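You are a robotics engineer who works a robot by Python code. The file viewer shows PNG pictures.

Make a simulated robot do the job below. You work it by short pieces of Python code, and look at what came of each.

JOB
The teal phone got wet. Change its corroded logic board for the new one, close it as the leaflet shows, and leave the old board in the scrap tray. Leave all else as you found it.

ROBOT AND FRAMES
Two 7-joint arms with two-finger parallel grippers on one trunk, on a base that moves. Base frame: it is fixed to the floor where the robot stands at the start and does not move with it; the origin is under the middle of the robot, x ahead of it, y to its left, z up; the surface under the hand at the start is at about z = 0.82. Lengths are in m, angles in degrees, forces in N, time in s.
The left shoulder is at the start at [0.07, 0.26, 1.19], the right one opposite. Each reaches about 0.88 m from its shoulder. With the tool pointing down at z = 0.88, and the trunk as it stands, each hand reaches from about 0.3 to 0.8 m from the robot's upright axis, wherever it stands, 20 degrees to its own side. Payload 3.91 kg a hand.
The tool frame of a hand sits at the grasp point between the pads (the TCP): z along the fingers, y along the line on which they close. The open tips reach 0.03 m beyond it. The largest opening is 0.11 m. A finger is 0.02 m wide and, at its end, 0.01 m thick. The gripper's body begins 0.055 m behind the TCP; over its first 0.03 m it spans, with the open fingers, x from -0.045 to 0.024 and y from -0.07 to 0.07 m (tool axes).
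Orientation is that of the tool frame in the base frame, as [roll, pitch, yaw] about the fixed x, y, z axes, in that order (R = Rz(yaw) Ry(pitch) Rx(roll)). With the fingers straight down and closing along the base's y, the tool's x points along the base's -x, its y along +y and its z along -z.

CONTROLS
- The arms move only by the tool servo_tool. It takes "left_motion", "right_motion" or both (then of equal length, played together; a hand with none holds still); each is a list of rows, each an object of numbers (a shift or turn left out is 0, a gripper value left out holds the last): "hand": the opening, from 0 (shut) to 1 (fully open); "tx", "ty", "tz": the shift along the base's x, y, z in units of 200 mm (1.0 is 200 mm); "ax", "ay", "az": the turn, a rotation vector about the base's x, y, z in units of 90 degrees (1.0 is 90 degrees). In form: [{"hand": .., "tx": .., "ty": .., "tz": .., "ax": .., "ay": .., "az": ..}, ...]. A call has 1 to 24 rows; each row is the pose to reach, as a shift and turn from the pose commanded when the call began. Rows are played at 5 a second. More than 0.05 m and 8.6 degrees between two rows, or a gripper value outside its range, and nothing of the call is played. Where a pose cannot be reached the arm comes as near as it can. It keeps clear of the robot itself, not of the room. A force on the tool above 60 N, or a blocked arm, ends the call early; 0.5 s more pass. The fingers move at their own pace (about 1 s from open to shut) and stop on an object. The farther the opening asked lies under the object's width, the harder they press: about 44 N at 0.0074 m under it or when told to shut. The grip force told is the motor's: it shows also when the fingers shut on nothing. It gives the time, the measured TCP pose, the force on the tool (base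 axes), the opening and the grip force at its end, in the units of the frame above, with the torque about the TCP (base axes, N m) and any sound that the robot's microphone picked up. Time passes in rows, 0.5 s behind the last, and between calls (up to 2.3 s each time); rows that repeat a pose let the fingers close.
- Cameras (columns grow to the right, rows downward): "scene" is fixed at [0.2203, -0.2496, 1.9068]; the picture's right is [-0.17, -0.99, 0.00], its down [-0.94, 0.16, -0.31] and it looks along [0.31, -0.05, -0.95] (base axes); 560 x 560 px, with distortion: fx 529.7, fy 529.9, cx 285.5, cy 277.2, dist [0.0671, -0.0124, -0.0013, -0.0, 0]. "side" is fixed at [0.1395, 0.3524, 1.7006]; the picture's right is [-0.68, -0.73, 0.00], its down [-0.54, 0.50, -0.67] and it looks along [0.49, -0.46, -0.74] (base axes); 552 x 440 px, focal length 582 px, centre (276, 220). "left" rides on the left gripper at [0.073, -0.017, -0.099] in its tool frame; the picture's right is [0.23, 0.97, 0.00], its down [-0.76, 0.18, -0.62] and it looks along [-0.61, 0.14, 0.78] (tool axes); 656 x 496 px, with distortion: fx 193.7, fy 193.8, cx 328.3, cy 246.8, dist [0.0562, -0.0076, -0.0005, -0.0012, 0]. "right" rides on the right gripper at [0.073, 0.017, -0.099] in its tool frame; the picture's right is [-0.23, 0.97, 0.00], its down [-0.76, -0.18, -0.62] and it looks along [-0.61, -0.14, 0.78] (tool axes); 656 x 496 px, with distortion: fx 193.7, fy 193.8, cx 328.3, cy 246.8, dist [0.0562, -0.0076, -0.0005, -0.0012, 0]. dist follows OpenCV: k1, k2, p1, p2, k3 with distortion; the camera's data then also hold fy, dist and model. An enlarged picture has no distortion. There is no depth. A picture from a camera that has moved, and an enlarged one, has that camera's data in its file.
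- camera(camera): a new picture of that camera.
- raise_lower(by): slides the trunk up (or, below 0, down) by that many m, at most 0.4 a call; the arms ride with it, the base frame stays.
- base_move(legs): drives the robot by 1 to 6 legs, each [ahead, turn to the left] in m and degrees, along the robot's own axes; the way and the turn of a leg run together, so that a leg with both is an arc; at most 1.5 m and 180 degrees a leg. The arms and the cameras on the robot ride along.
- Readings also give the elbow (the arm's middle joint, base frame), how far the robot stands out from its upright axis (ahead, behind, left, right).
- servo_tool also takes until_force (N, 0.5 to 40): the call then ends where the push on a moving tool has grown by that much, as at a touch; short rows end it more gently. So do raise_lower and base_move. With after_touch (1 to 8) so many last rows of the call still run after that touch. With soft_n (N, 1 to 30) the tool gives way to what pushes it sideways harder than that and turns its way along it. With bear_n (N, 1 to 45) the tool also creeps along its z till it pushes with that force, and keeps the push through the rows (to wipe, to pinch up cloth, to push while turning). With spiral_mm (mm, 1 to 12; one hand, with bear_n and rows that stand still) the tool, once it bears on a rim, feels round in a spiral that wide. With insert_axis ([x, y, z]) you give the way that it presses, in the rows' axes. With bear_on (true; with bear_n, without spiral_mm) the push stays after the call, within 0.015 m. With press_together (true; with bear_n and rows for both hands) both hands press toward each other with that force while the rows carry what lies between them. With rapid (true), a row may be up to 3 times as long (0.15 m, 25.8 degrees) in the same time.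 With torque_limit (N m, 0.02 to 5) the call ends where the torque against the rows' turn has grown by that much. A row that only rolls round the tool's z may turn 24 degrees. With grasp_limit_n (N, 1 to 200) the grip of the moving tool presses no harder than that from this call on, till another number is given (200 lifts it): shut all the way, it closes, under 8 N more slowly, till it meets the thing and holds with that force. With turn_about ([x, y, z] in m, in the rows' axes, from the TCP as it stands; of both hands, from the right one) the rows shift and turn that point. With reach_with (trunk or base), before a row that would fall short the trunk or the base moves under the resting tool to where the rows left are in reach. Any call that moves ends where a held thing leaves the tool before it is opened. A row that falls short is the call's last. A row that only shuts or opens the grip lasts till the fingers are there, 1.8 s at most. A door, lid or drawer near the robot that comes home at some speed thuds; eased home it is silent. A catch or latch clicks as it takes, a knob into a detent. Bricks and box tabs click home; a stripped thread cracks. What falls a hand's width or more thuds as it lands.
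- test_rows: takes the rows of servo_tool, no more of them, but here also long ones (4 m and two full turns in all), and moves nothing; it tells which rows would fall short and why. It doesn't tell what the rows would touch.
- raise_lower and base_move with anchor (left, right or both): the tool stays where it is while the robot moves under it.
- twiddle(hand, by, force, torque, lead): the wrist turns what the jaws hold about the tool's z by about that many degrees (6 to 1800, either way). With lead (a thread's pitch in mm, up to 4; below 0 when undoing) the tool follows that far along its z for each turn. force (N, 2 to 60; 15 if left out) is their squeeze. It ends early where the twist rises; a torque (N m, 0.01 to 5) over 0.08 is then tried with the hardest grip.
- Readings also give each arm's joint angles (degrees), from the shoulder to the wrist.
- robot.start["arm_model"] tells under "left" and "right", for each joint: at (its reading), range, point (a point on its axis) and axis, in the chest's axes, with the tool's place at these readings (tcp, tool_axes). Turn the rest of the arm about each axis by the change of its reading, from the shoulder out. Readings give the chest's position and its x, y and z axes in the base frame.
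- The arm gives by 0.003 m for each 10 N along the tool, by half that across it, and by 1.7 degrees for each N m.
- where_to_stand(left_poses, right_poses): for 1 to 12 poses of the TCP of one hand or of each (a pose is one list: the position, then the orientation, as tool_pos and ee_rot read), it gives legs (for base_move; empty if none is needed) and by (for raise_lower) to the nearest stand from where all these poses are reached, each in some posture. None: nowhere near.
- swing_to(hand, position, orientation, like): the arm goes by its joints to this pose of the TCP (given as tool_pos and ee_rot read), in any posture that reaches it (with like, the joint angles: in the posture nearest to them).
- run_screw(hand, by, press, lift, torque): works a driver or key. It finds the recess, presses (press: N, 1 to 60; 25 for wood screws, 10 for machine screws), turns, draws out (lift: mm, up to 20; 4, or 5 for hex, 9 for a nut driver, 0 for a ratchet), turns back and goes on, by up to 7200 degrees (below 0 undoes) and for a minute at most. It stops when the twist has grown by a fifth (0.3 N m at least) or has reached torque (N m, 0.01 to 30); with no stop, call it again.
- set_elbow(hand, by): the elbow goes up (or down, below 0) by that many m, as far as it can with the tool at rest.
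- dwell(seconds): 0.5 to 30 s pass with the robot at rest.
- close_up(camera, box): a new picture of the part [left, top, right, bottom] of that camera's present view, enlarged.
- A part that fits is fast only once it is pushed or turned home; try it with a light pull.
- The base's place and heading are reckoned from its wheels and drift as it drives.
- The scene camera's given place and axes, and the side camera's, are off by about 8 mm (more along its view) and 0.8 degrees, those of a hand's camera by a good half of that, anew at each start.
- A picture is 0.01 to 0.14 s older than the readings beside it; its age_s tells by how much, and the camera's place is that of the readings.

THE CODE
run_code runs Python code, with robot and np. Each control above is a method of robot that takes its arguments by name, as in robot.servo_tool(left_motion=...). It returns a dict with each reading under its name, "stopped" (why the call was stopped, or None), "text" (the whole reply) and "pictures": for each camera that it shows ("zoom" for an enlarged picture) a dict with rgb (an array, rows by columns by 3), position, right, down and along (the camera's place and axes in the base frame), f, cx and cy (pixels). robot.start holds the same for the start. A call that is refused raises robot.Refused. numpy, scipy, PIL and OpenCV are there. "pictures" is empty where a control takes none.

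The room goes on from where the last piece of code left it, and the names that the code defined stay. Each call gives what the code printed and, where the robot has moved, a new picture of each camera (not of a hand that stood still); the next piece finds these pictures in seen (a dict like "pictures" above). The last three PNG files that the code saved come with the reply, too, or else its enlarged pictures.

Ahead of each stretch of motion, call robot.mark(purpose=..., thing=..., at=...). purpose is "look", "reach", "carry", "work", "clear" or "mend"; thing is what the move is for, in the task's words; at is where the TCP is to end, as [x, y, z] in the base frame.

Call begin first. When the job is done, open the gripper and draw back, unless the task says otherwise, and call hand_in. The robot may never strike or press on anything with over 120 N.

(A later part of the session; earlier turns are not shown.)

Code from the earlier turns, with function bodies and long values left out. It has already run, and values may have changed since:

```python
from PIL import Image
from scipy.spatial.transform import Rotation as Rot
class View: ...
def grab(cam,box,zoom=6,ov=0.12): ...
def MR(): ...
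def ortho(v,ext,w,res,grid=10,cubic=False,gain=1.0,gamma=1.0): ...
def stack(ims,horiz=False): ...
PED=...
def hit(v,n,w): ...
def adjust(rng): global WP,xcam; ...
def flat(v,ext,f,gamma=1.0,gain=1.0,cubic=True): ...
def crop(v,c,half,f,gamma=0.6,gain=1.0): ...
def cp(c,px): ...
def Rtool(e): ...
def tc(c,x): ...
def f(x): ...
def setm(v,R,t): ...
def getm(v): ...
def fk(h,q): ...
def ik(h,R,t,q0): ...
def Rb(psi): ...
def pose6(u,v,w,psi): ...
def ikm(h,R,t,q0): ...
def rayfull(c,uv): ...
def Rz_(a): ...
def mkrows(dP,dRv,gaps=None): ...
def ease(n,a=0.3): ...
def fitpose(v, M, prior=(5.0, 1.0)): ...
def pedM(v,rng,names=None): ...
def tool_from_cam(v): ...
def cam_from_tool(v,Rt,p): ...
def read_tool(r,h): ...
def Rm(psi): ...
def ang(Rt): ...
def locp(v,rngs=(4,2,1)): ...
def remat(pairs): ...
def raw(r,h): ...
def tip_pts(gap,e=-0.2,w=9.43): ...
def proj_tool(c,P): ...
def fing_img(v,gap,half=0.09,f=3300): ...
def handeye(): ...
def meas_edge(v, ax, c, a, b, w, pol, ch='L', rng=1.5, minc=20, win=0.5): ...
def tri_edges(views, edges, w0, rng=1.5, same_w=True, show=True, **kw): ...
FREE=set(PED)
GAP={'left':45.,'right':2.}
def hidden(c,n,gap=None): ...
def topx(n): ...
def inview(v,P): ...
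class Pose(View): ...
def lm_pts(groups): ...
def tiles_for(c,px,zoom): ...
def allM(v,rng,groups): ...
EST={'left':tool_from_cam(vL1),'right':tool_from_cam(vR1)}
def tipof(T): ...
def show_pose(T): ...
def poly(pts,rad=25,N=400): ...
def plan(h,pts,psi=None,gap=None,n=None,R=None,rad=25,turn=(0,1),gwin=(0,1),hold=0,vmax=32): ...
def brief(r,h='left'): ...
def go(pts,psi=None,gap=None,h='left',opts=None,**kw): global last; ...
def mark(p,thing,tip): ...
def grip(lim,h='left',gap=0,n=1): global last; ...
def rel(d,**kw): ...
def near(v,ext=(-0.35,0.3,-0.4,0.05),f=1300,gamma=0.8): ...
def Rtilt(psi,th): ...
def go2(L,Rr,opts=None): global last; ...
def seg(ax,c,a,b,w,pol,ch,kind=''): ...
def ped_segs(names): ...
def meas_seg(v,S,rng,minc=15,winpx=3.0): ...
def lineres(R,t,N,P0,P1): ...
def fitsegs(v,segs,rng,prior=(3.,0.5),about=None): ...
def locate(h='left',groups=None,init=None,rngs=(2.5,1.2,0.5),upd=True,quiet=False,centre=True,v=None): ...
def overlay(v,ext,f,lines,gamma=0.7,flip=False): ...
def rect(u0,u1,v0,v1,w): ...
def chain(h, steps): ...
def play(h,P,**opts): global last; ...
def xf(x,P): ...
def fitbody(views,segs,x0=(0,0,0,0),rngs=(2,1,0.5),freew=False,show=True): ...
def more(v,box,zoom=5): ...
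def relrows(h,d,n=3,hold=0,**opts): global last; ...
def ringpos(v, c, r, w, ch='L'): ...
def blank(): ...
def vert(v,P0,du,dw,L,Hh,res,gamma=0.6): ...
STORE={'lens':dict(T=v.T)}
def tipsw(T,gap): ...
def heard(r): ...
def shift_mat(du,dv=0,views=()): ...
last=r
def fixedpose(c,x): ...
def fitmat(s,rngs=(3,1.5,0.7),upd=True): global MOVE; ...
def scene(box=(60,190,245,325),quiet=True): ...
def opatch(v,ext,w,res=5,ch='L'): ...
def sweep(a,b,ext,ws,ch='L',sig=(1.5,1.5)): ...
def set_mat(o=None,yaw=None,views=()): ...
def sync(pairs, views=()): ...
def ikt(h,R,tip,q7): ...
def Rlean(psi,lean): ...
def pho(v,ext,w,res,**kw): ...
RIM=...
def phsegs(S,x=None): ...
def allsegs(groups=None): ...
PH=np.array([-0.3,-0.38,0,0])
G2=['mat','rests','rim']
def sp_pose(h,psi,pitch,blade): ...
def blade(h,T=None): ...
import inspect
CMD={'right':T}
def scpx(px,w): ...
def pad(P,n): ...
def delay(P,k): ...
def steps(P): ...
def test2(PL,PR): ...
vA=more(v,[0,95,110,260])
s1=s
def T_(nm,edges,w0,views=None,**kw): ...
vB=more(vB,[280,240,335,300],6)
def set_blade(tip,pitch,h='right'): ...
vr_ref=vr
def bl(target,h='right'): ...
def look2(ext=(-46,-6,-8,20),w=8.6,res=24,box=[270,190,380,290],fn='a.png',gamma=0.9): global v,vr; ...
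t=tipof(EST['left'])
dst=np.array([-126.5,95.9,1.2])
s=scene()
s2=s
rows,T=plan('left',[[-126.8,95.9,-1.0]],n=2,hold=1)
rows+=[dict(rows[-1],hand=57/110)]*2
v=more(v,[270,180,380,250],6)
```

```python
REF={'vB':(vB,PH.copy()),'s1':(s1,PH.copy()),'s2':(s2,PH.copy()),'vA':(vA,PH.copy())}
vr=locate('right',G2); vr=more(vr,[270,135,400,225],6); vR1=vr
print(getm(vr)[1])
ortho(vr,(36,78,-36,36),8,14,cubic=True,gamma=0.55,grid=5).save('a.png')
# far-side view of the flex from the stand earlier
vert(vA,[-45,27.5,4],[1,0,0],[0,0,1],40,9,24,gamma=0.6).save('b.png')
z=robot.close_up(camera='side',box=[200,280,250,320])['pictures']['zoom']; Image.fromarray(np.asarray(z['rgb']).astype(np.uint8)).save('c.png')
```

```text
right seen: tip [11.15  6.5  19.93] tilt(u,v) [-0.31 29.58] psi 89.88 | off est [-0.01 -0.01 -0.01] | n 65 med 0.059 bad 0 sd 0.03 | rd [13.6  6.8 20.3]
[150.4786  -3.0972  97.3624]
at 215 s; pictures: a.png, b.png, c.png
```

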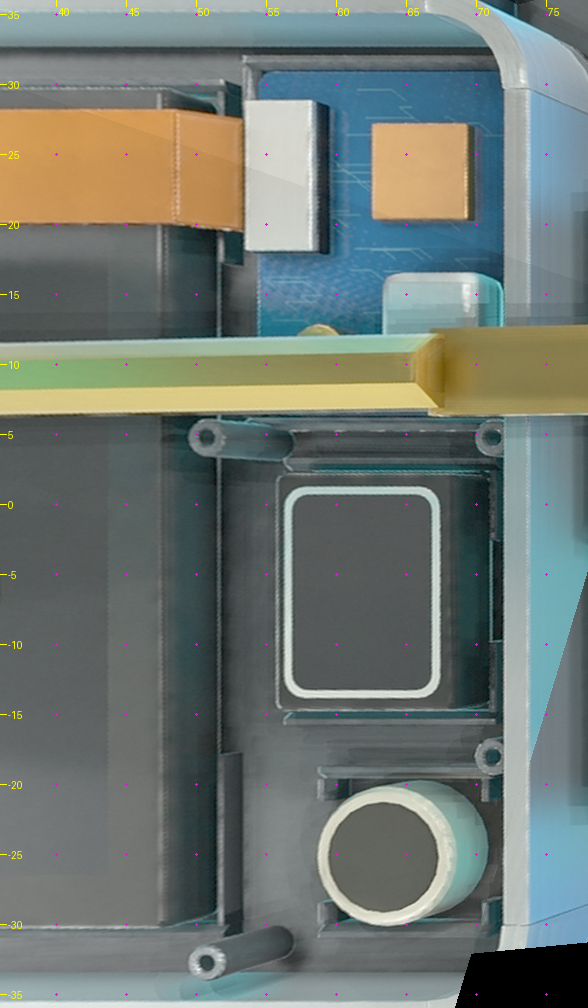

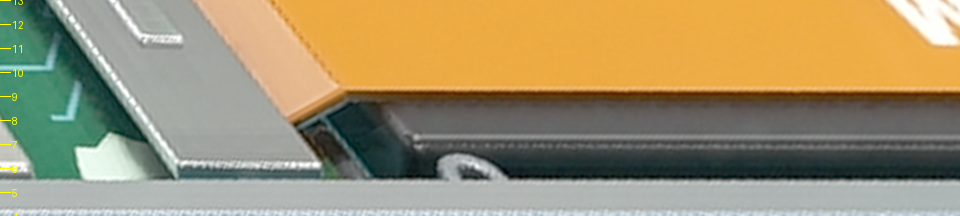

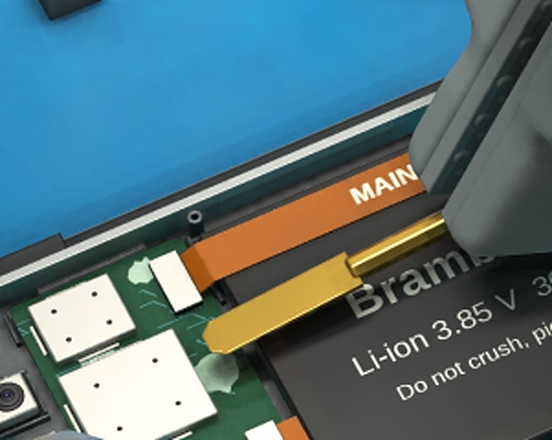

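```python
a=vert(vR1,[58.5,15,4.5],[0,1,0],[0,0,1],18,6,50,gamma=0.55)
vL2=None
b=vert(vA,[-36,27.4,6.5],[1,0,0],[0,0,1],18,5,50,gamma=0.6)
stack([a,b]).save('a.png')
T_('flexstrip',[(1,27.4,-25,-15,-1,'RB'),(1,19.4,-25,-15,1,'RB')],9.6,views=[s1,vA,vB],rng=0.8)
T_('bat',[(1,29.7,-22,-15,-1,'L')],8.9,views=[s1,vA,vB],rng=0.8,minc=8)
print(getm(v)[1]); v=more(v,[140,240,260,300],6); vL2=v
ortho(v,(-45,-15,-22,34),8,16,cubic=True,gamma=0.7,grid=5).save('b.png')
```

```text
flexstrip c [27.59 19.55] w 9.27 res [] n [3 3]
bat fail matmul: Input operand 1 has a mismatch in its core dimension 0, with gufunc signature (n?,k),(k,m?)->(n?,m?) (size 2 is different from 0)
[-204.044    82.5301  125.897 ]
at 215 s; pictures: a.png, b.png
```

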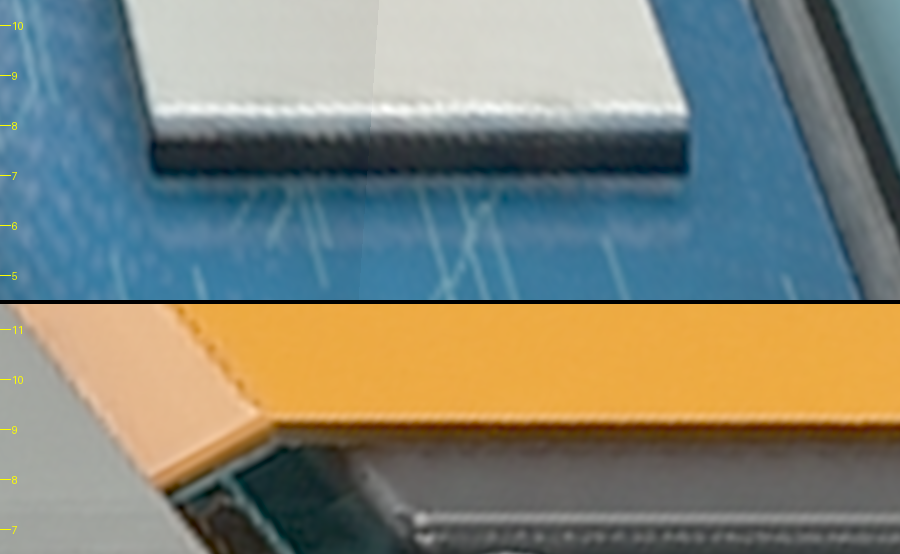

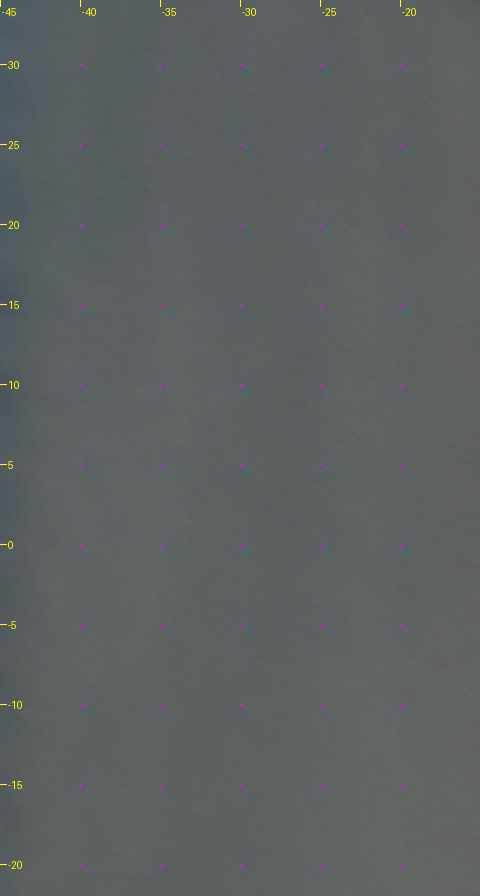

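```python
sn=grab('scene',[0,170,93,263]); 
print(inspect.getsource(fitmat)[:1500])
sn=scene((0,165,245,325))
a=ortho(sn,(-305,-265,156,230),1,12,grid=5,cubic=True,gamma=0.8)
z=robot.close_up(camera='side',box=[30,268,80,312])['pictures']['zoom']; b=Image.fromarray(np.asarray(z['rgb']).astype(np.uint8))
stack([a,b],True).save('a.png')
```

```text
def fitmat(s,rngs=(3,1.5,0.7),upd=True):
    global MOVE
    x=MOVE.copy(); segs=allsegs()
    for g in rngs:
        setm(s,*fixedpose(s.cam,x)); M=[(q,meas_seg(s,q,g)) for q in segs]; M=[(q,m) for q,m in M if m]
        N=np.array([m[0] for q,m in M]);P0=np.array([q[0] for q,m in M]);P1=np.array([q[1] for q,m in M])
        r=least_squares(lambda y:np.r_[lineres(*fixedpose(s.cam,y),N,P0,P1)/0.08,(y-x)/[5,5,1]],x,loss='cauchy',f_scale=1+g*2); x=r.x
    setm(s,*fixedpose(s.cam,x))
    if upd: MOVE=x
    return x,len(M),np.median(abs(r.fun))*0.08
at 215 s; pictures: a.png
```

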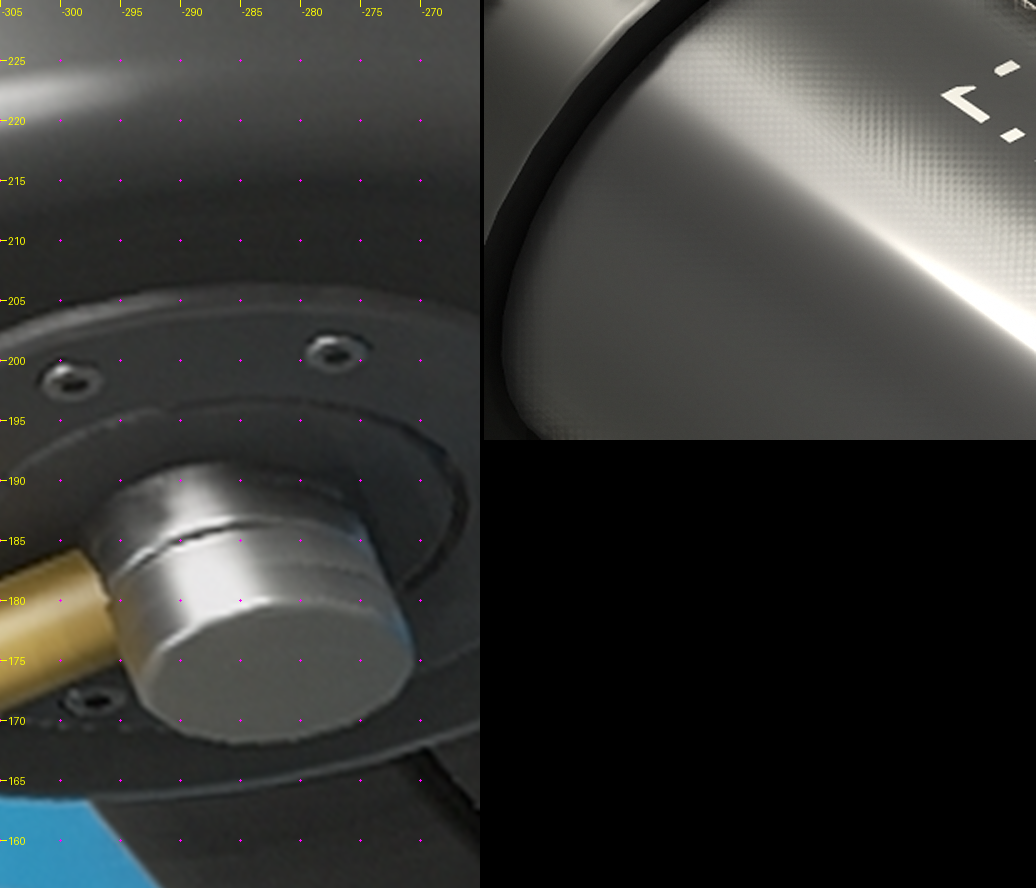

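```python
R,tp=sp_pose('right',90,16.5,[61.5,23.6,10.0]); print(tp)
tr=tipof(EST['right']); t=tipof(EST['left'])
PR=plan('right',[tr+[12,0,8],tp+[0,0,8],tp],R=R,n=11,rad=10,hold=2)
PL=delay(plan('left',[t+[0,0,28],[33,-0.4,28],[33,-0.4,13.2]],psi=-90,gap=67,n=13,rad=14,gwin=(0.2,0.8),hold=1),1)
test2(PL,PR)
mark('reach','flex cable, with the pry tool',tp)
r=go2(PL,PR)
look2(ext=(40,80,8,36),w=8.1,res=24,box=[300,200,400,290])
sn=scene((0,165,245,325))
a=ortho(sn,(-305,-265,156,230),1,12,grid=5,cubic=True,gamma=0.8)
z=robot.close_up(camera='side',box=[30,268,80,312])['pictures']['zoom']; b=Image.fromarray(np.asarray(z['rgb']).astype(np.uint8))
stack([a,b],True).save('b.png')
```

```text
[108.5173  23.8634  24.1488]
(15, np.float64(24.1), np.float64(0.05)) (13, np.float64(13.2), np.float64(1.33)) every row is in reach
t 218.6 F(u,v,w) [ 0.3 -0.1 -0.3] T [ 0.02 -0.01  0.02] gap 66.5 grip 0.1 rd [33.9 -1.1 14.5] stop: None []
t 218.6 F(u,v,w) [-0.3  1.  -0.7] T [-0.02 -0.03 -0.04] gap 2.8 grip 44.2 rd [109.5  23.3  22.6] stop: None []
left seen: tip [33.59 -0.81 14.72] tilt(u,v) [-0.21 -0.1 ] psi -90.03 | off est [ 0.59 -0.41  1.52] | n 43 med 0.033 bad 2 sd 0.04 | rd [33.9 -1.1 14.5]
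right seen: tip [108.34  23.27  23.9 ] tilt(u,v) [ 0.24 19.43] psi 90.51 | off est [-0.18 -0.6  -0.25] | n 43 med 0.059 bad 2 sd 0.04 | rd [109.5  23.3  22.6]
blade [61.29 22.79  9.85] in plane [62.7  23.27]
at 219 s; pictures: scene, right, left, side, a.png, b.png
```

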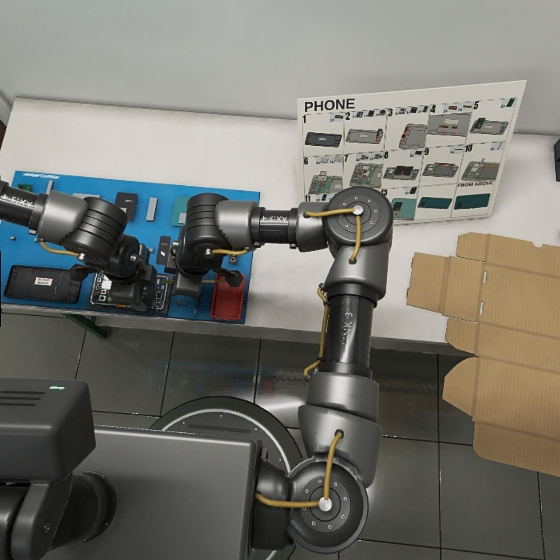

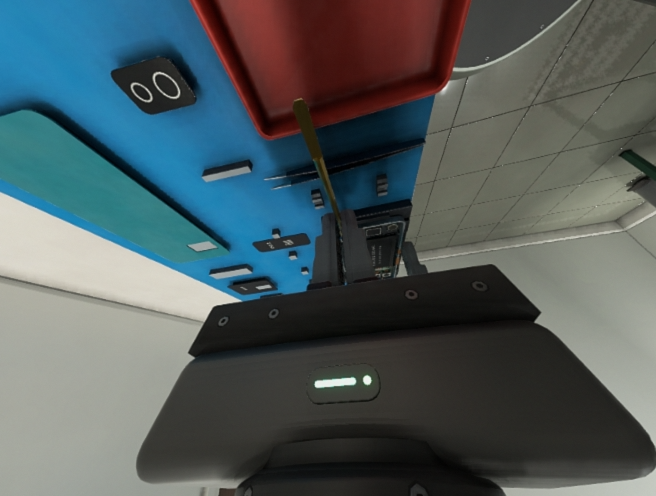

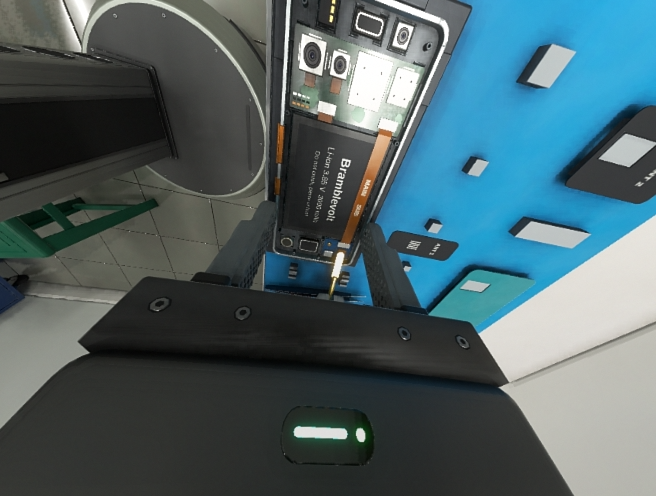

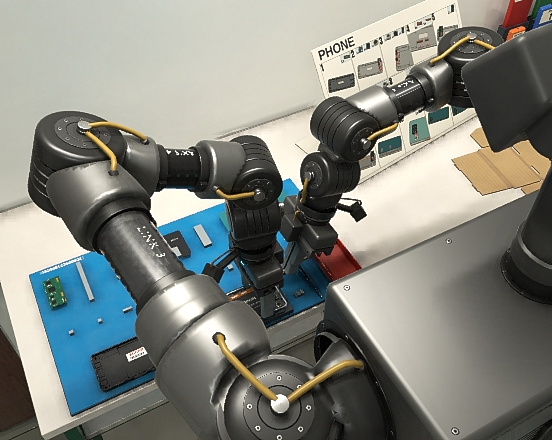

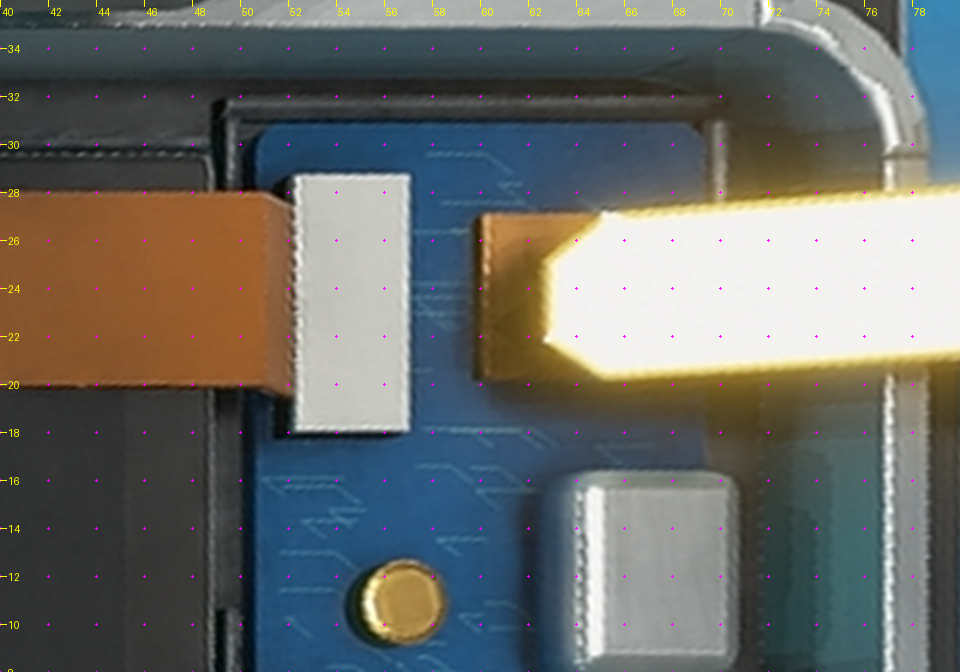

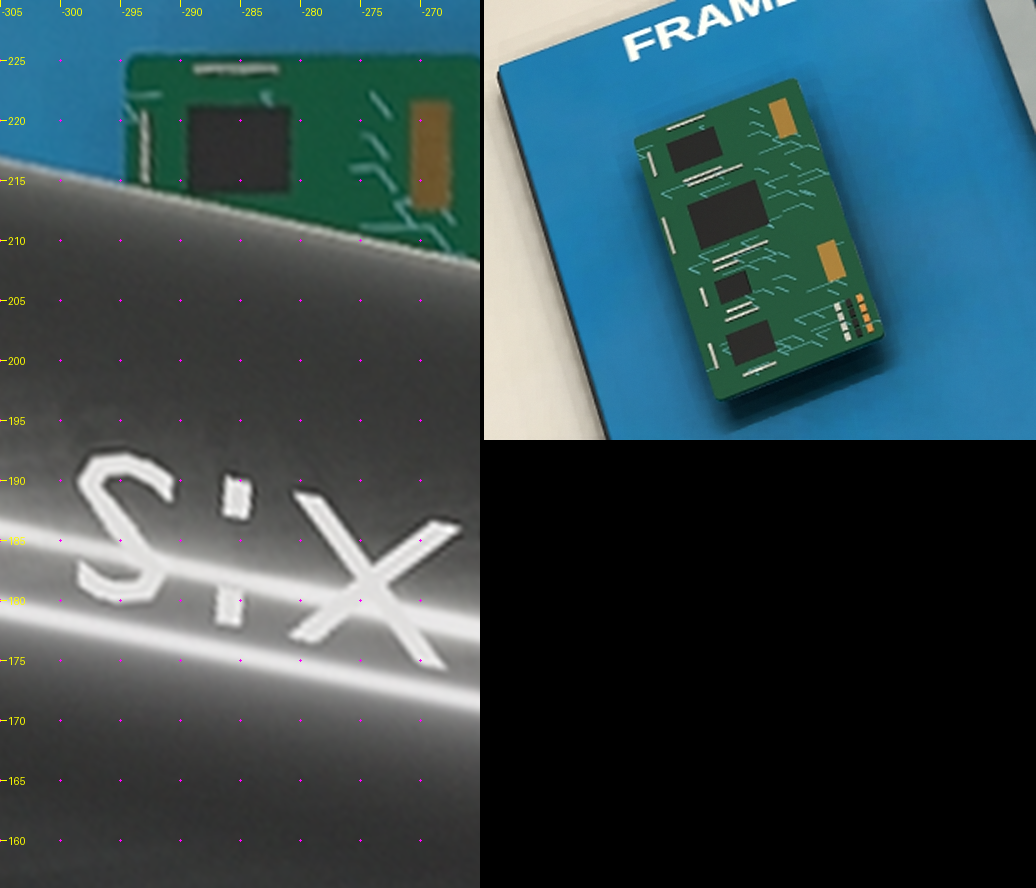

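```python
v=locate('left',['label','mat','rim']); v=more(v,[270,10,440,270],6); x=fitbody([v],RIM,PH); PH[:]=x
vC=v; REF['vC']=(vC,PH.copy()); REF['vR1']=(vR1,PH.copy()); print(getm(vC)[1])
ortho(vC,(-78,-20,-38,38),7.5,13,cubic=True,gamma=1.0,grid=5).save('a.png')
VS=[s2,vB,vC,vA]
def T_(nm,edges,w0,views=None,**kw):
    print(nm,end=' ')
    try: return tri_edges(views or VS,edges,w0,**kw)
    except Exception as e: print('fail',e)
G={}
G['shS']=T_('shS',[(0,-58.8,27.3,29.5,1,'R'),(0,-44.8,19,29,-1,'R'),(1,18,-48,-45.5,1,'R'),(1,30,-48,-45.5,-1,'R')],8,rng=0.8)
G['shL']=T_('shL',[(0,-59.8,11.5,15,1,'R'),(0,-39.7,-1,4,-1,'R'),(1,-2.4,-44.5,-41,1,'R'),(1,15.6,-44.5,-41,-1,'R')],8,rng=0.8)
G['camL']=T_('camL',[(0,-58.9,-28.5,-26.5,1,'R'),(0,-46.8,-28.5,-18,-1,'B'),(1,-17.4,-57,-48,-1,'R'),(1,-29.3,-50,-47.5,1,'R')],10.5,rng=0.8)
G['camS']=T_('camS',[(0,-57,-13.5,-12.2,1,'R'),(0,-48.2,-12,-7.5,-1,'B'),(1,-5.2,-51,-49,-1,'R'),(1,-14.2,-51,-49,1,'R')],10,rng=0.8)
G['plugM']=T_('plugM',[(0,-38.2,18.5,25,1,'R'),(0,-33.3,20,27,-1,'B'),(1,18.1,-37.5,-34,1,'R'),(1,29,-37.5,-34,-1,'R')],8,views=[s2,vC],rng=0.8)
G['plugB']=T_('plugB',[(0,-37.8,-16,-8.5,1,'R'),(0,-32.8,-16,-9,-1,'B'),(1,-17.4,-37,-34,1,'R'),(1,-7.5,-37,-34,-1,'R')],8,views=[s2,vC],rng=0.8)
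G['plugS']=T_('plugS',[(0,52.8,20,27,1,'B'),(0,57.7,19,28,-1,'R'),(1,18.1,53.5,57,1,'R'),(1,29,53.5,57,-1,'R')],7.3,views=[vR1,vC],rng=0.8)
G['board']=T_('board',[(0,-61.2,-12,0,1,'GR'),(0,-31.2,-5,3,-1,'GR'),(1,32,-47,-41,-1,'GR'),(1,-33,-58,-45,1,'GR')],6.4,rng=1.0,minc=8)
```

```text
left seen: tip [33.59 -0.82 14.73] tilt(u,v) [-0.22 -0.1 ] psi -90.03 | off est [-0.   -0.01  0.  ] | n 43 med 0.034 bad 2 sd 0.03 | rd [33.9 -1.1 14.5]
body [ 0.23 -0.34  0.07  0.  ] sd [0.04 0.04 0.05 0.  ] n 20 res [(0, 6, -0.2), (0, 7, -0.18), (0, 16, 0.24), (0, 17, 0.23), (0, 19, 0.34), (0, 31, -0.37)]
[-44.1998 -13.145  141.0428]
shS c [-58.54 -44.95  18.29  29.89] w 8.01 res [((1, 1), -0.1), ((2, 1), 0.15), ((2, 2), -0.15), ((3, 0), 0.27), ((3, 2), 0.35), ((3, 3), -0.33)] n [4 4 4 4]
shL c [-59.56 -40.02  -2.09  15.44] w 7.76 res [((0, 0), 0.12), ((0, 2), 0.18), ((1, 1), -0.25)] n [3 3 3 4]
camL c [-58.34 -46.97 -17.82 -29.31] w 10.67 res [((1, 2), -0.44), ((2, 1), 0.31)] n [3 3 3 2]
camS c [-56.85 -48.48  -5.83 -13.98] w 10.31 res [((0, 3), 0.44), ((1, 2), -0.36), ((2, 1), 0.26)] n [3 3 3 3]
plugM c [-38.16 -33.43  18.2   28.96] w 7.82 res [] n [2 2 2 1]
plugB c [-37.72 -32.95 -17.32  -7.55] w 7.69 res [] n [2 2 2 2]
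plugS c [52.85 57.64 18.22 29.02] w 7.36 res [] n [2 2 2 2]
board c [-61.26 -31.23  32.06 -33.2 ] w 6.4 res [] n [2 3 2 1]
at 219 s; pictures: a.png
```

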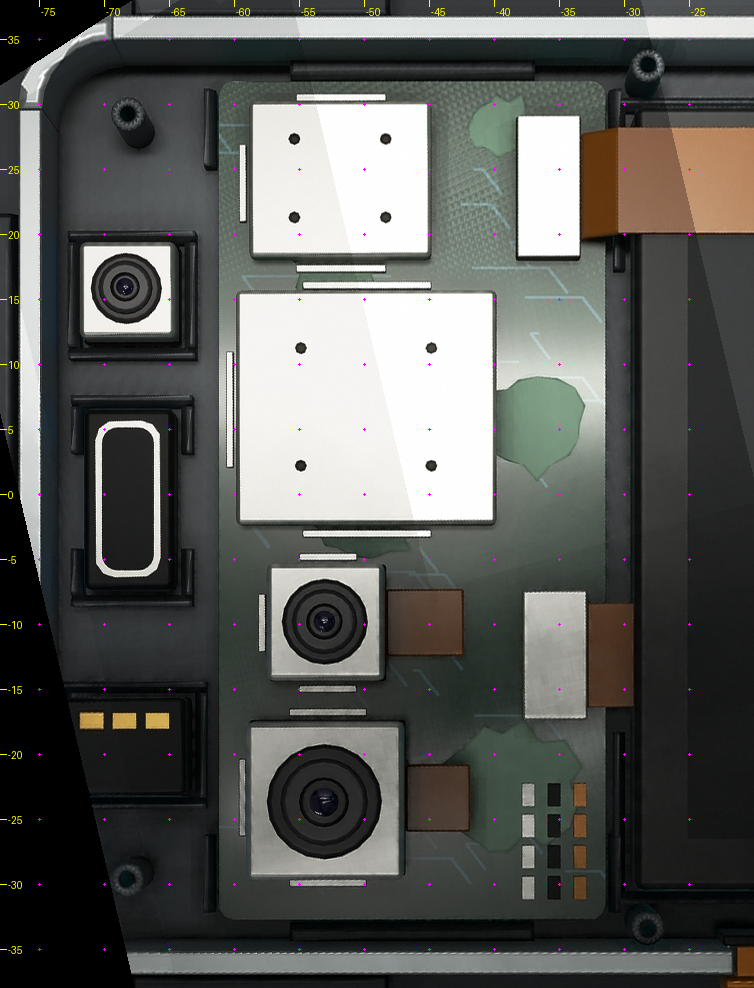

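```python
mark('work','flex cable, with the pry tool',bl([57.7,23.6,6.6]))
PR=plan('right',[bl([59.0,23.6,6.7])],n=3,hold=2)
PL=plan('left',[[33.3,-0.35,13.0]],n=3)
r=go2(PL,PR)
look2(ext=(40,80,8,36),w=7.36,res=24,box=[300,200,400,290])
```

```text
t 219.7 F(u,v,w) [-0.4  0.5 -0.2] T [-0.   -0.02  0.02] gap 66.5 grip 0.1 rd [33.8 -0.2 11.9] stop: None []
t 219.7 F(u,v,w) [-0.3  0.4 -0.2] T [-0.03 -0.04  0.02] gap 2.8 grip 43.6 rd [106.   24.4  21.6] stop: None []
left seen: tip [33.11 -0.65 12.1 ] tilt(u,v) [-0.19 -0.12] psi -90.03 | off est [-0.19 -0.3  -0.9 ] | n 44 med 0.030 bad 2 sd 0.04 | rd [33.8 -0.2 11.9]
right seen: tip [105.72  24.51  21.42] tilt(u,v) [ 0.23 19.43] psi 90.51 | off est [-0.32  0.44  0.67] | n 41 med 0.062 bad 3 sd 0.04 | rd [106.   24.4  21.6]
blade [58.68 24.03  7.37] in plane [58.68 24.04]
at 220 s; pictures: scene, side, a.png
```

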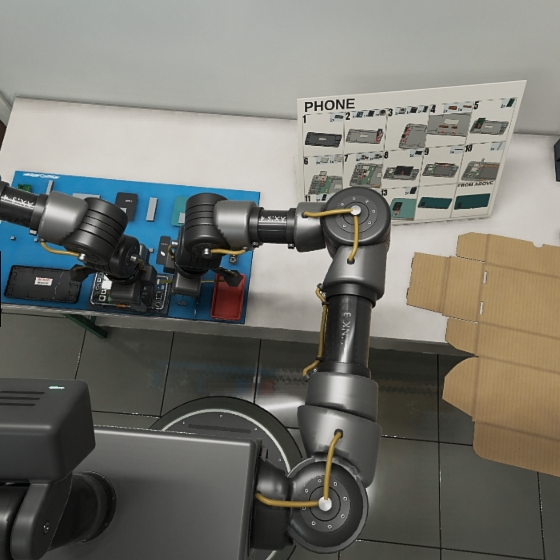

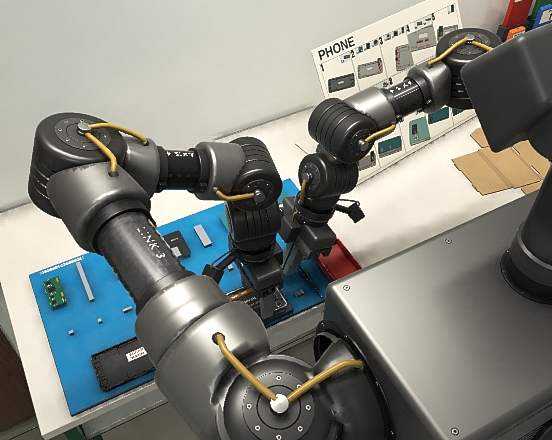

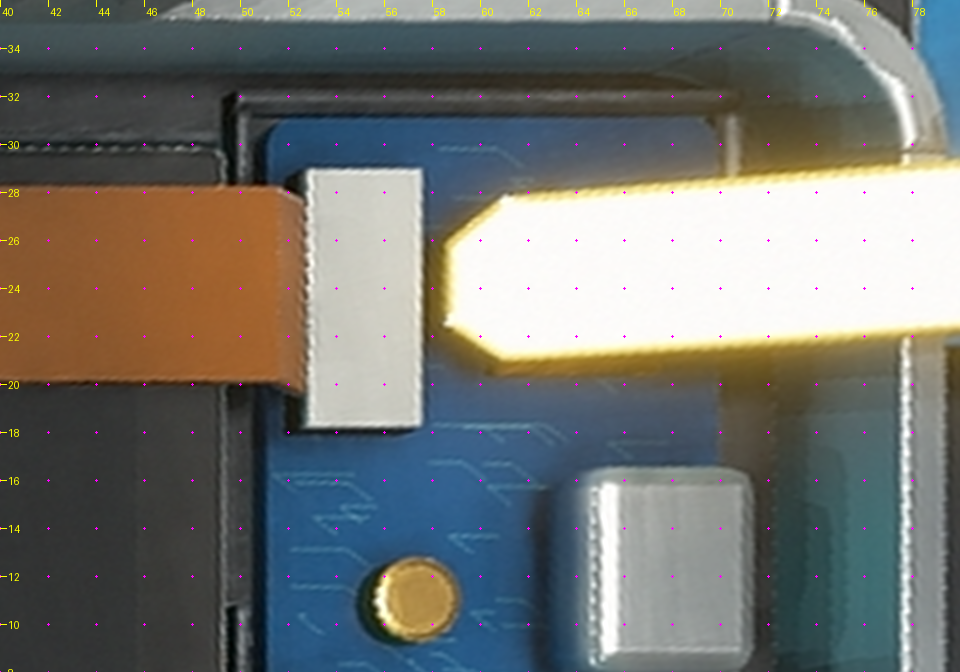

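```python
tr=tipof(EST['right']); t=tipof(EST['left'])
PR=chain('right',[dict(pts=[tr+[0,-0.3,-1.15]],n=2),dict(pts=[tr+[-4.7,-0.3,-1.2]],n=3,hold=3)])
PL=plan('left',[[t[0],-0.4,8.0]],n=4,hold=2)
r=go2(PL,PR); CMD['left']=PL[1]; CMD['right']=PR[1]
print([l for l in r['text'].split('\n') if 'mean' in l])
look2(ext=(40,80,8,36),w=7.36,res=24,box=[300,200,400,290])
```

```text
t 221.4 F(u,v,w) [-2.7 -0.5  7.1] T [ 0.04  0.07 -0.01] gap 66.4 grip 0.0 rd [34.7  0.  11.3] stop: None []
t 221.4 F(u,v,w) [ 5.5 -2.1  1.5] T [-0.04 -0.17  0.04] gap 2.8 grip 44.5 rd [105.5  23.5  20.7] stop: None []
['left_mean force: [0.44, 2.3, 7.86]', 'right_mean force: [-2.31, -5.72, 1.89]']
left seen: tip [33.   -0.35 11.11] tilt(u,v) [-0.04  0.08] psi -89.96 | off est [-0.11  0.05  3.11] | n 44 med 0.053 bad 2 sd 0.04 | rd [34.7  0.  11.3]
right seen: tip [104.41  23.32  20.79] tilt(u,v) [ 0.19 18.99] psi 90.52 | off est [ 3.39 -0.89  0.56] | n 40 med 0.054 bad 2 sd 0.04 | rd [105.5  23.5  20.7]
blade [57.47 22.82  6.38] in plane [56.71 22.55]
at 221 s; pictures: scene, side, a.png
```

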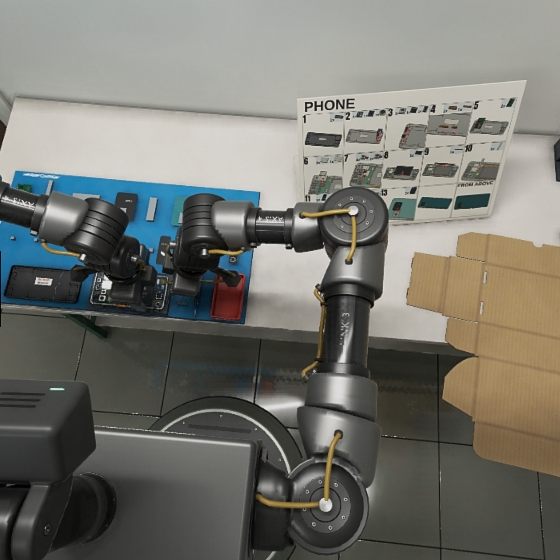

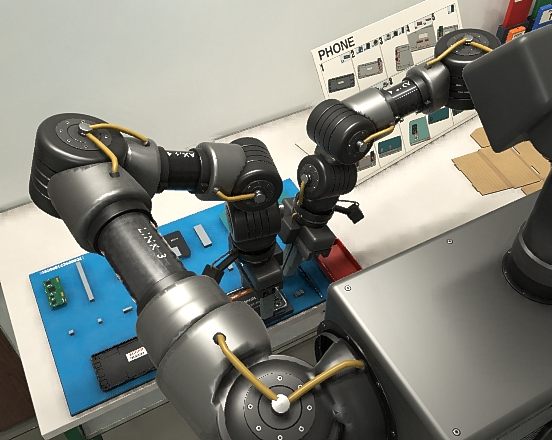

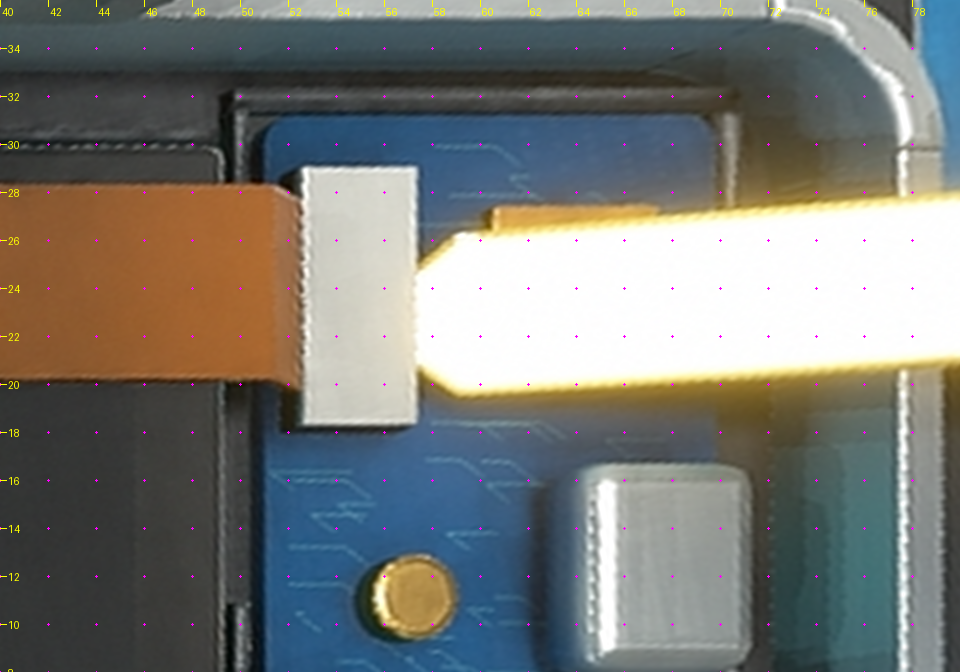

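```python
def meanF(r,h):
    l=[l for l in r['text'].split('\n') if l.startswith(h+'_mean force')]
    return np.round(MR().T@np.array(eval(l[0].split(':')[1])),2) if l else None
EST['right']=CMD['right']
r=go([tipof(CMD['right'])+[-0.3,0,2.4]],h='right',n=4,hold=3); CMD['right']=EST['right']
print(meanF(r,'right'))
look2(ext=(40,80,8,36),w=7.36,res=24,box=[300,200,400,290])
```

```text
t 222.9 F(u,v,w) [ 5.  -1.  -0.8] T [-0.01 -0.27  0.04] gap 2.8 grip 44.3 rd [105.2  23.8  21. ] stop: None []
[ 5.25 -0.58 -0.42]
left seen: tip [32.61 -0.32 11.37] tilt(u,v) [-0.08 -0.03] psi -89.93 | off est [-0.4   0.03  0.26] | n 42 med 0.071 bad 3 sd 0.06 | rd [34.5  0.2 11.3]
right seen: tip [100.35  23.47  23.6 ] tilt(u,v) [ 0.56 16.52] psi 90.48 | off est [-0.37 -0.75  0.98] | n 15 med 0.046 bad 0 sd 0.09 | rd [105.2  23.8  21. ]
blade [54.08 23.17  7.18] in plane [53.94 23.12]
at 223 s; pictures: scene, side, a.png
```

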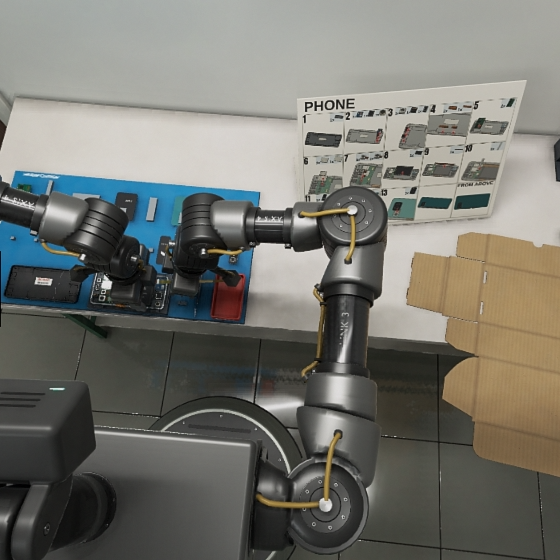

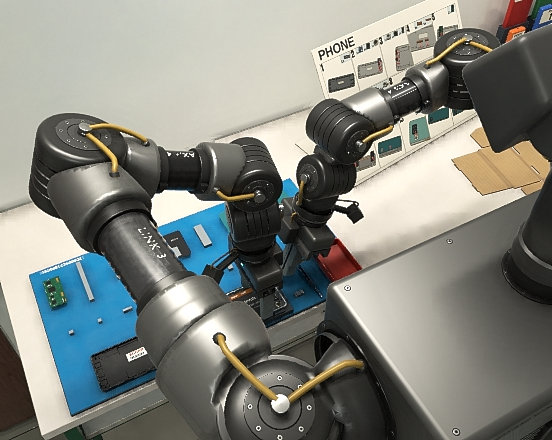

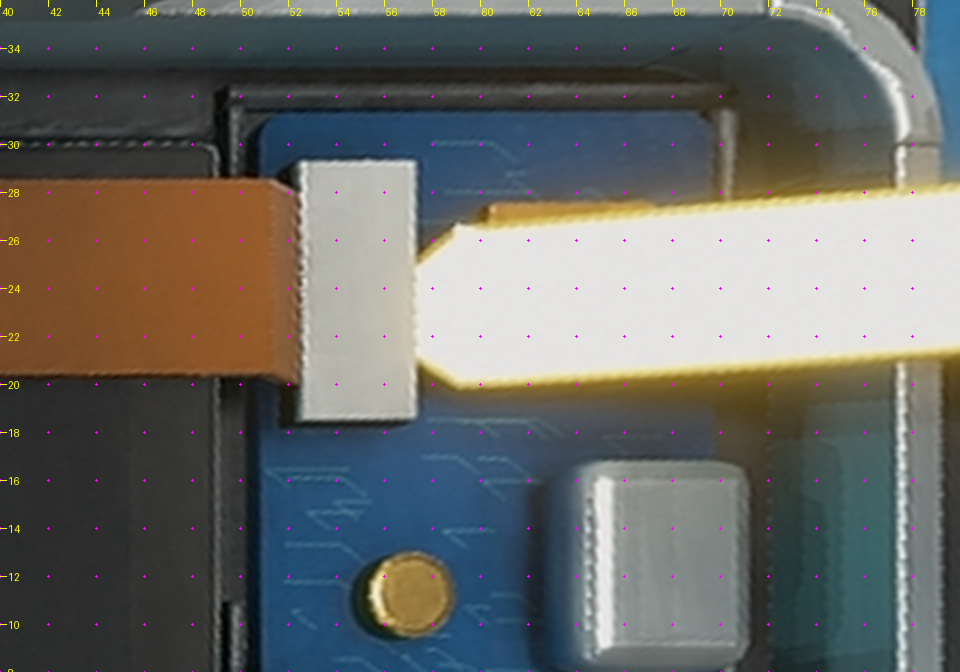

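```python
SEEN={}
def rear(vv):
    # rear tip of the pry tool in the right camera (normalised y)
    w=more(View('right',[]),[270,70,340,130],6); I=np.asarray(flat(w,(-0.25,-0.02,-0.9,-0.55),2000)).astype(float)
    m=(I[...,0]-I[...,2])>12; from scipy.ndimage import label
    L,n=label(m); k=np.argmax(np.bincount(L[-5:].ravel(),minlength=n+1)[1:])+1; ys,xs=np.nonzero(L==k); return round(-0.9+np.percentile(ys,0.3)/2000,4),I
T0=(Rlean(90.5,19.0),np.array([104.4,23.3,21.2])-30*Rlean(90.5,19.0)[:,2])
vr=locate('right',G2,init=T0); print(blade('right'))
w_=more(View('right',[]),[270,70,340,130],6)
stack([flat(vr_ref,(-0.25,-0.02,-0.85,-0.55),2000),flat(w_,(-0.25,-0.02,-0.85,-0.55),2000)],True).save('b.png')
SEEN['right']=EST['right']
r=relrows('right',[-0.3,0,2.0],n=3,hold=3); print(meanF(r,'right'))
look2(ext=(40,80,8,36),w=7.36,res=24,box=[300,200,400,290])
```

```text
right seen: tip [104.12  23.64  21.17] tilt(u,v) [ 0.18 18.75] psi 90.56 | off est [-0.28  0.34 -0.03] | n 40 med 0.064 bad 2 sd 0.05 | rd [105.2  23.8  21. ]
[57.2415 23.1031  6.5659]
Traceback (most recent call last):
  File "code136", line 9, in <module>
    w_=more(View('right',[]),[270,70,340,130],6)
            ~~~~^^^^^^^^^^^^
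  File "code8", line 7, in __init__
    s.cam=cam; s.tiles=tiles; p=tiles[0]
                                ~~~~~^^^
IndexError: list index out of range
at 223 s; pictures: 1642_zoom.png, 1643_zoom.png, 1644_zoom.png
```

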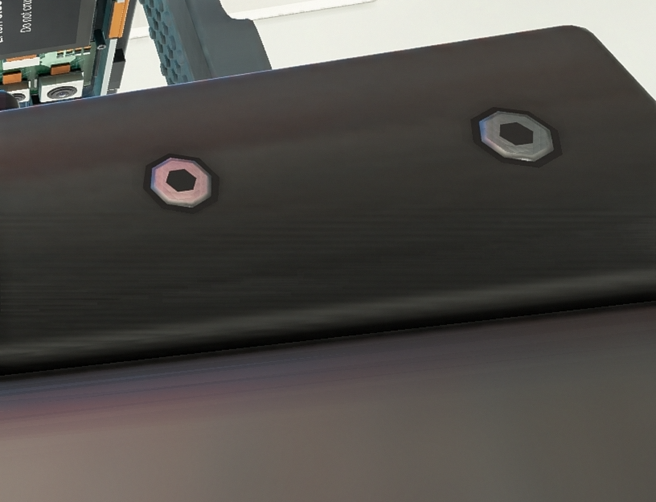

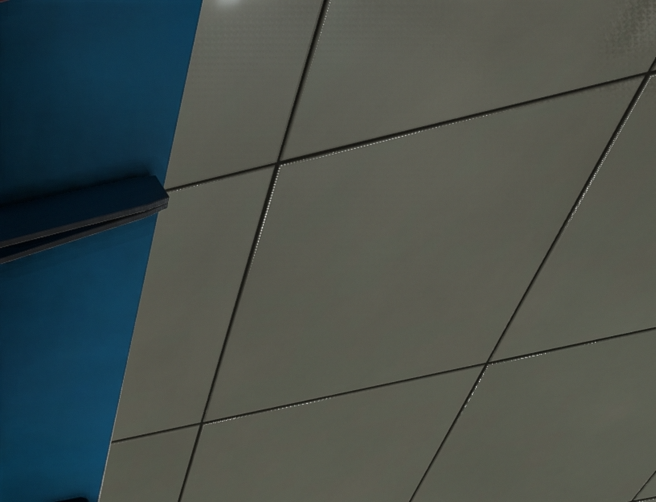

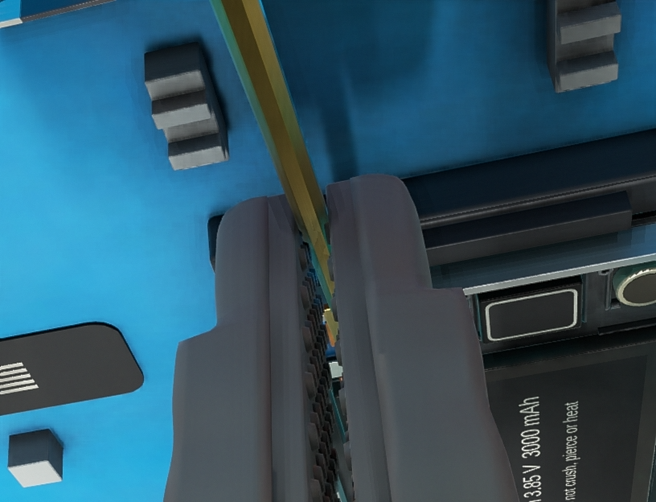

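```python
def rearpic(fn='b.png'):
    w_=grab('right',[270,70,340,130],6); stack([flat(vr_ref,(-0.25,-0.02,-0.85,-0.55),2000),flat(w_,(-0.25,-0.02,-0.85,-0.55),2000)],True).save(fn); return w_
r=relrows('right',[-0.3,0,2.0],n=3,hold=3); print(meanF(r,'right'))
look2(ext=(40,80,8,36),w=7.36,res=24,box=[300,200,400,290]); w_=rearpic()
```

```text
t 224.2 F(u,v,w) [ 5.2 -0.3 -2. ] T [-0.02 -0.29  0.03] gap 2.8 grip 44.1 rd [104.7  24.   23.3] stop: None []
[ 4.95 -0.4  -2.21]
left seen: tip [32.48 -0.25 11.02] tilt(u,v) [0.01 0.12] psi -89.90 | off est [-0.12  0.07 -0.35] | n 42 med 0.040 bad 5 sd 0.07 | rd [34.4  0.2 11.3]
right seen: tip [103.3   23.93  23.76] tilt(u,v) [ 0.17 18.62] psi 90.61 | off est [-0.81  0.29  2.59] | n 43 med 0.054 bad 3 sd 0.04 | rd [104.7  24.   23.3]
blade [56.46 23.35  9.04] in plane [57.79 23.83]
at 224 s; pictures: scene, side, a.png, b.png
```

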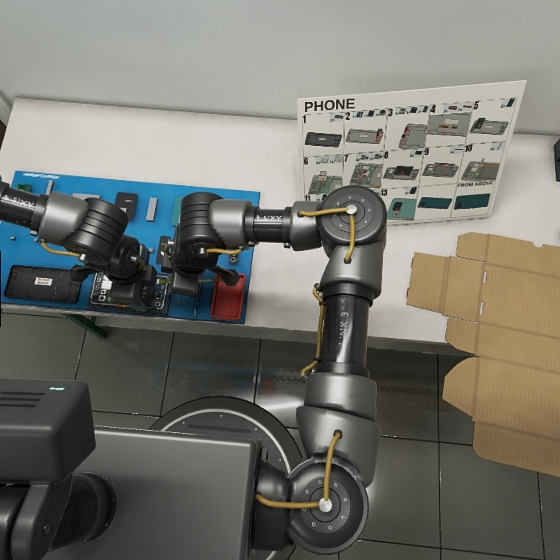

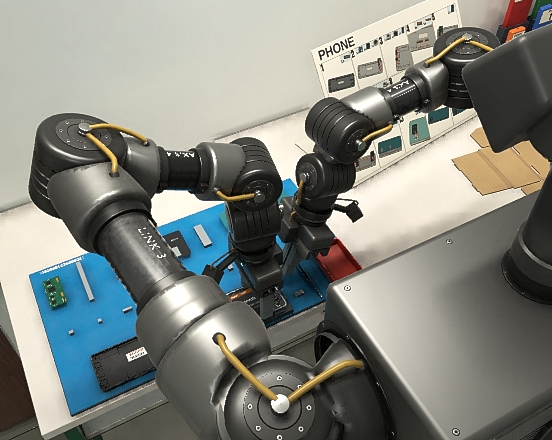

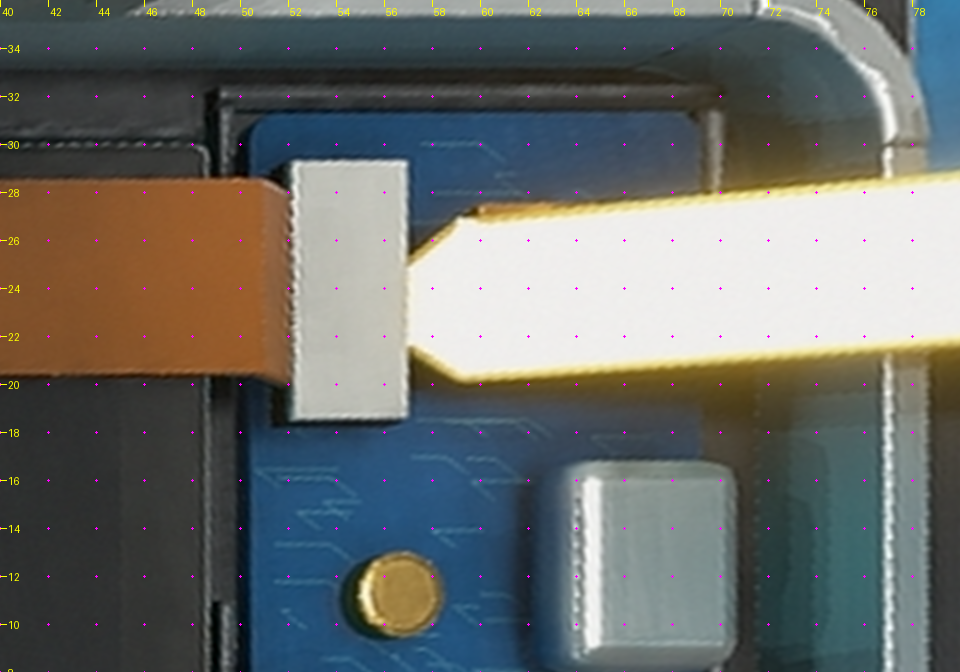

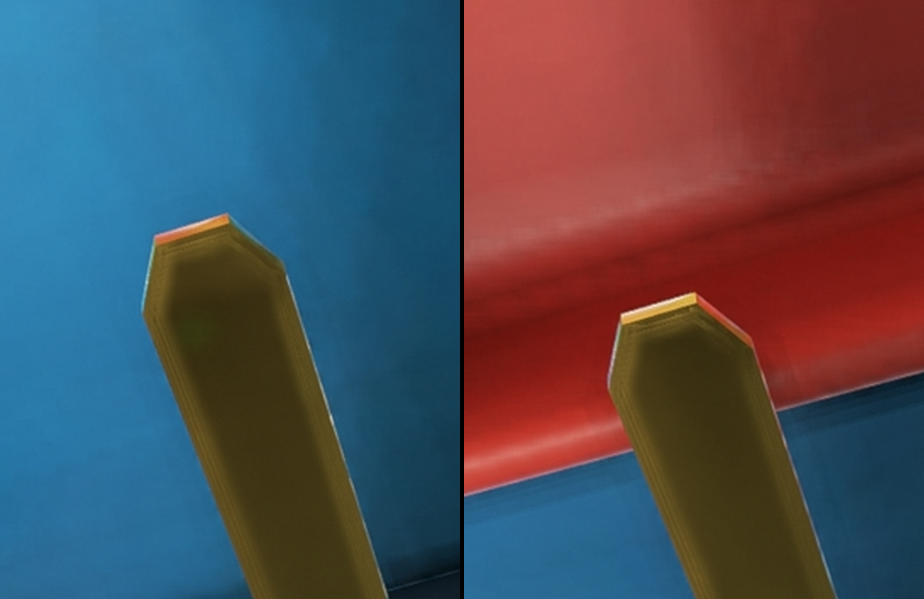

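```python
def relmove(h,d,dlean=0,n=3,hold=2,about=None,**opts):
    # shift d (mm, mat frame) of the fingertip point with a change of lean, relative to the commanded pose; EST is moved by rotation only if asked
    global last
    R0,p0=EST[h]; R1=R0@Rot.from_euler('y',-dlean,degrees=True).as_matrix()
    rows,T=plan(h,[tipof(EST[h])+np.array(d,float)],R=R1,n=n,hold=hold)
    r=robot.servo_tool(**{h+'_motion':rows},**opts); last=r; brief(r,h); GAP[h]=r[h+'_finger_gap']*1000
    Tr=read_tool(r,h); EST[h]=(Tr[0]@OFF[h][0],Tr[1]+OFF[h][1]); print('meanF',meanF(r,h)); return r
OFF={}
def setoff():
    for h in ('left','right'):
        Tr=read_tool(last,h); OFF[h]=(Tr[0].T@EST[h][0],EST[h][1]-Tr[1])
setoff()
r=relmove('right',[-0.3,0,-4.7],dlean=4.0,n=4,hold=3)
look2(ext=(40,80,8,36),w=7.36,res=24,box=[300,200,400,290]); w_=rearpic()
```

```text
t 225.7 F(u,v,w) [5.7 0.4 1.2] T [ 0.02 -0.1  -0.04] gap 2.8 grip 43.7 rd [104.   23.7  20.6] stop: None []
meanF [6.22 0.36 2.2 ]
left seen: tip [32.5  -0.17 11.56] tilt(u,v) [-0.11 -0.1 ] psi -89.97 | off est [0.02 0.08 0.54] | n 42 med 0.072 bad 5 sd 0.06 | rd [34.4  0.4 11.3]
right seen: tip [104.2   23.73  20.17] tilt(u,v) [ 0.27 22.88] psi 90.27 | off est [ 1.64  0.1  -0.89] | n 43 med 0.054 bad 3 sd 0.04 | rd [104.   23.7  20.6]
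blade [56.4  23.44  8.97] in plane [57.67 23.89]
at 226 s; pictures: scene, right, side, a.png, b.png
```

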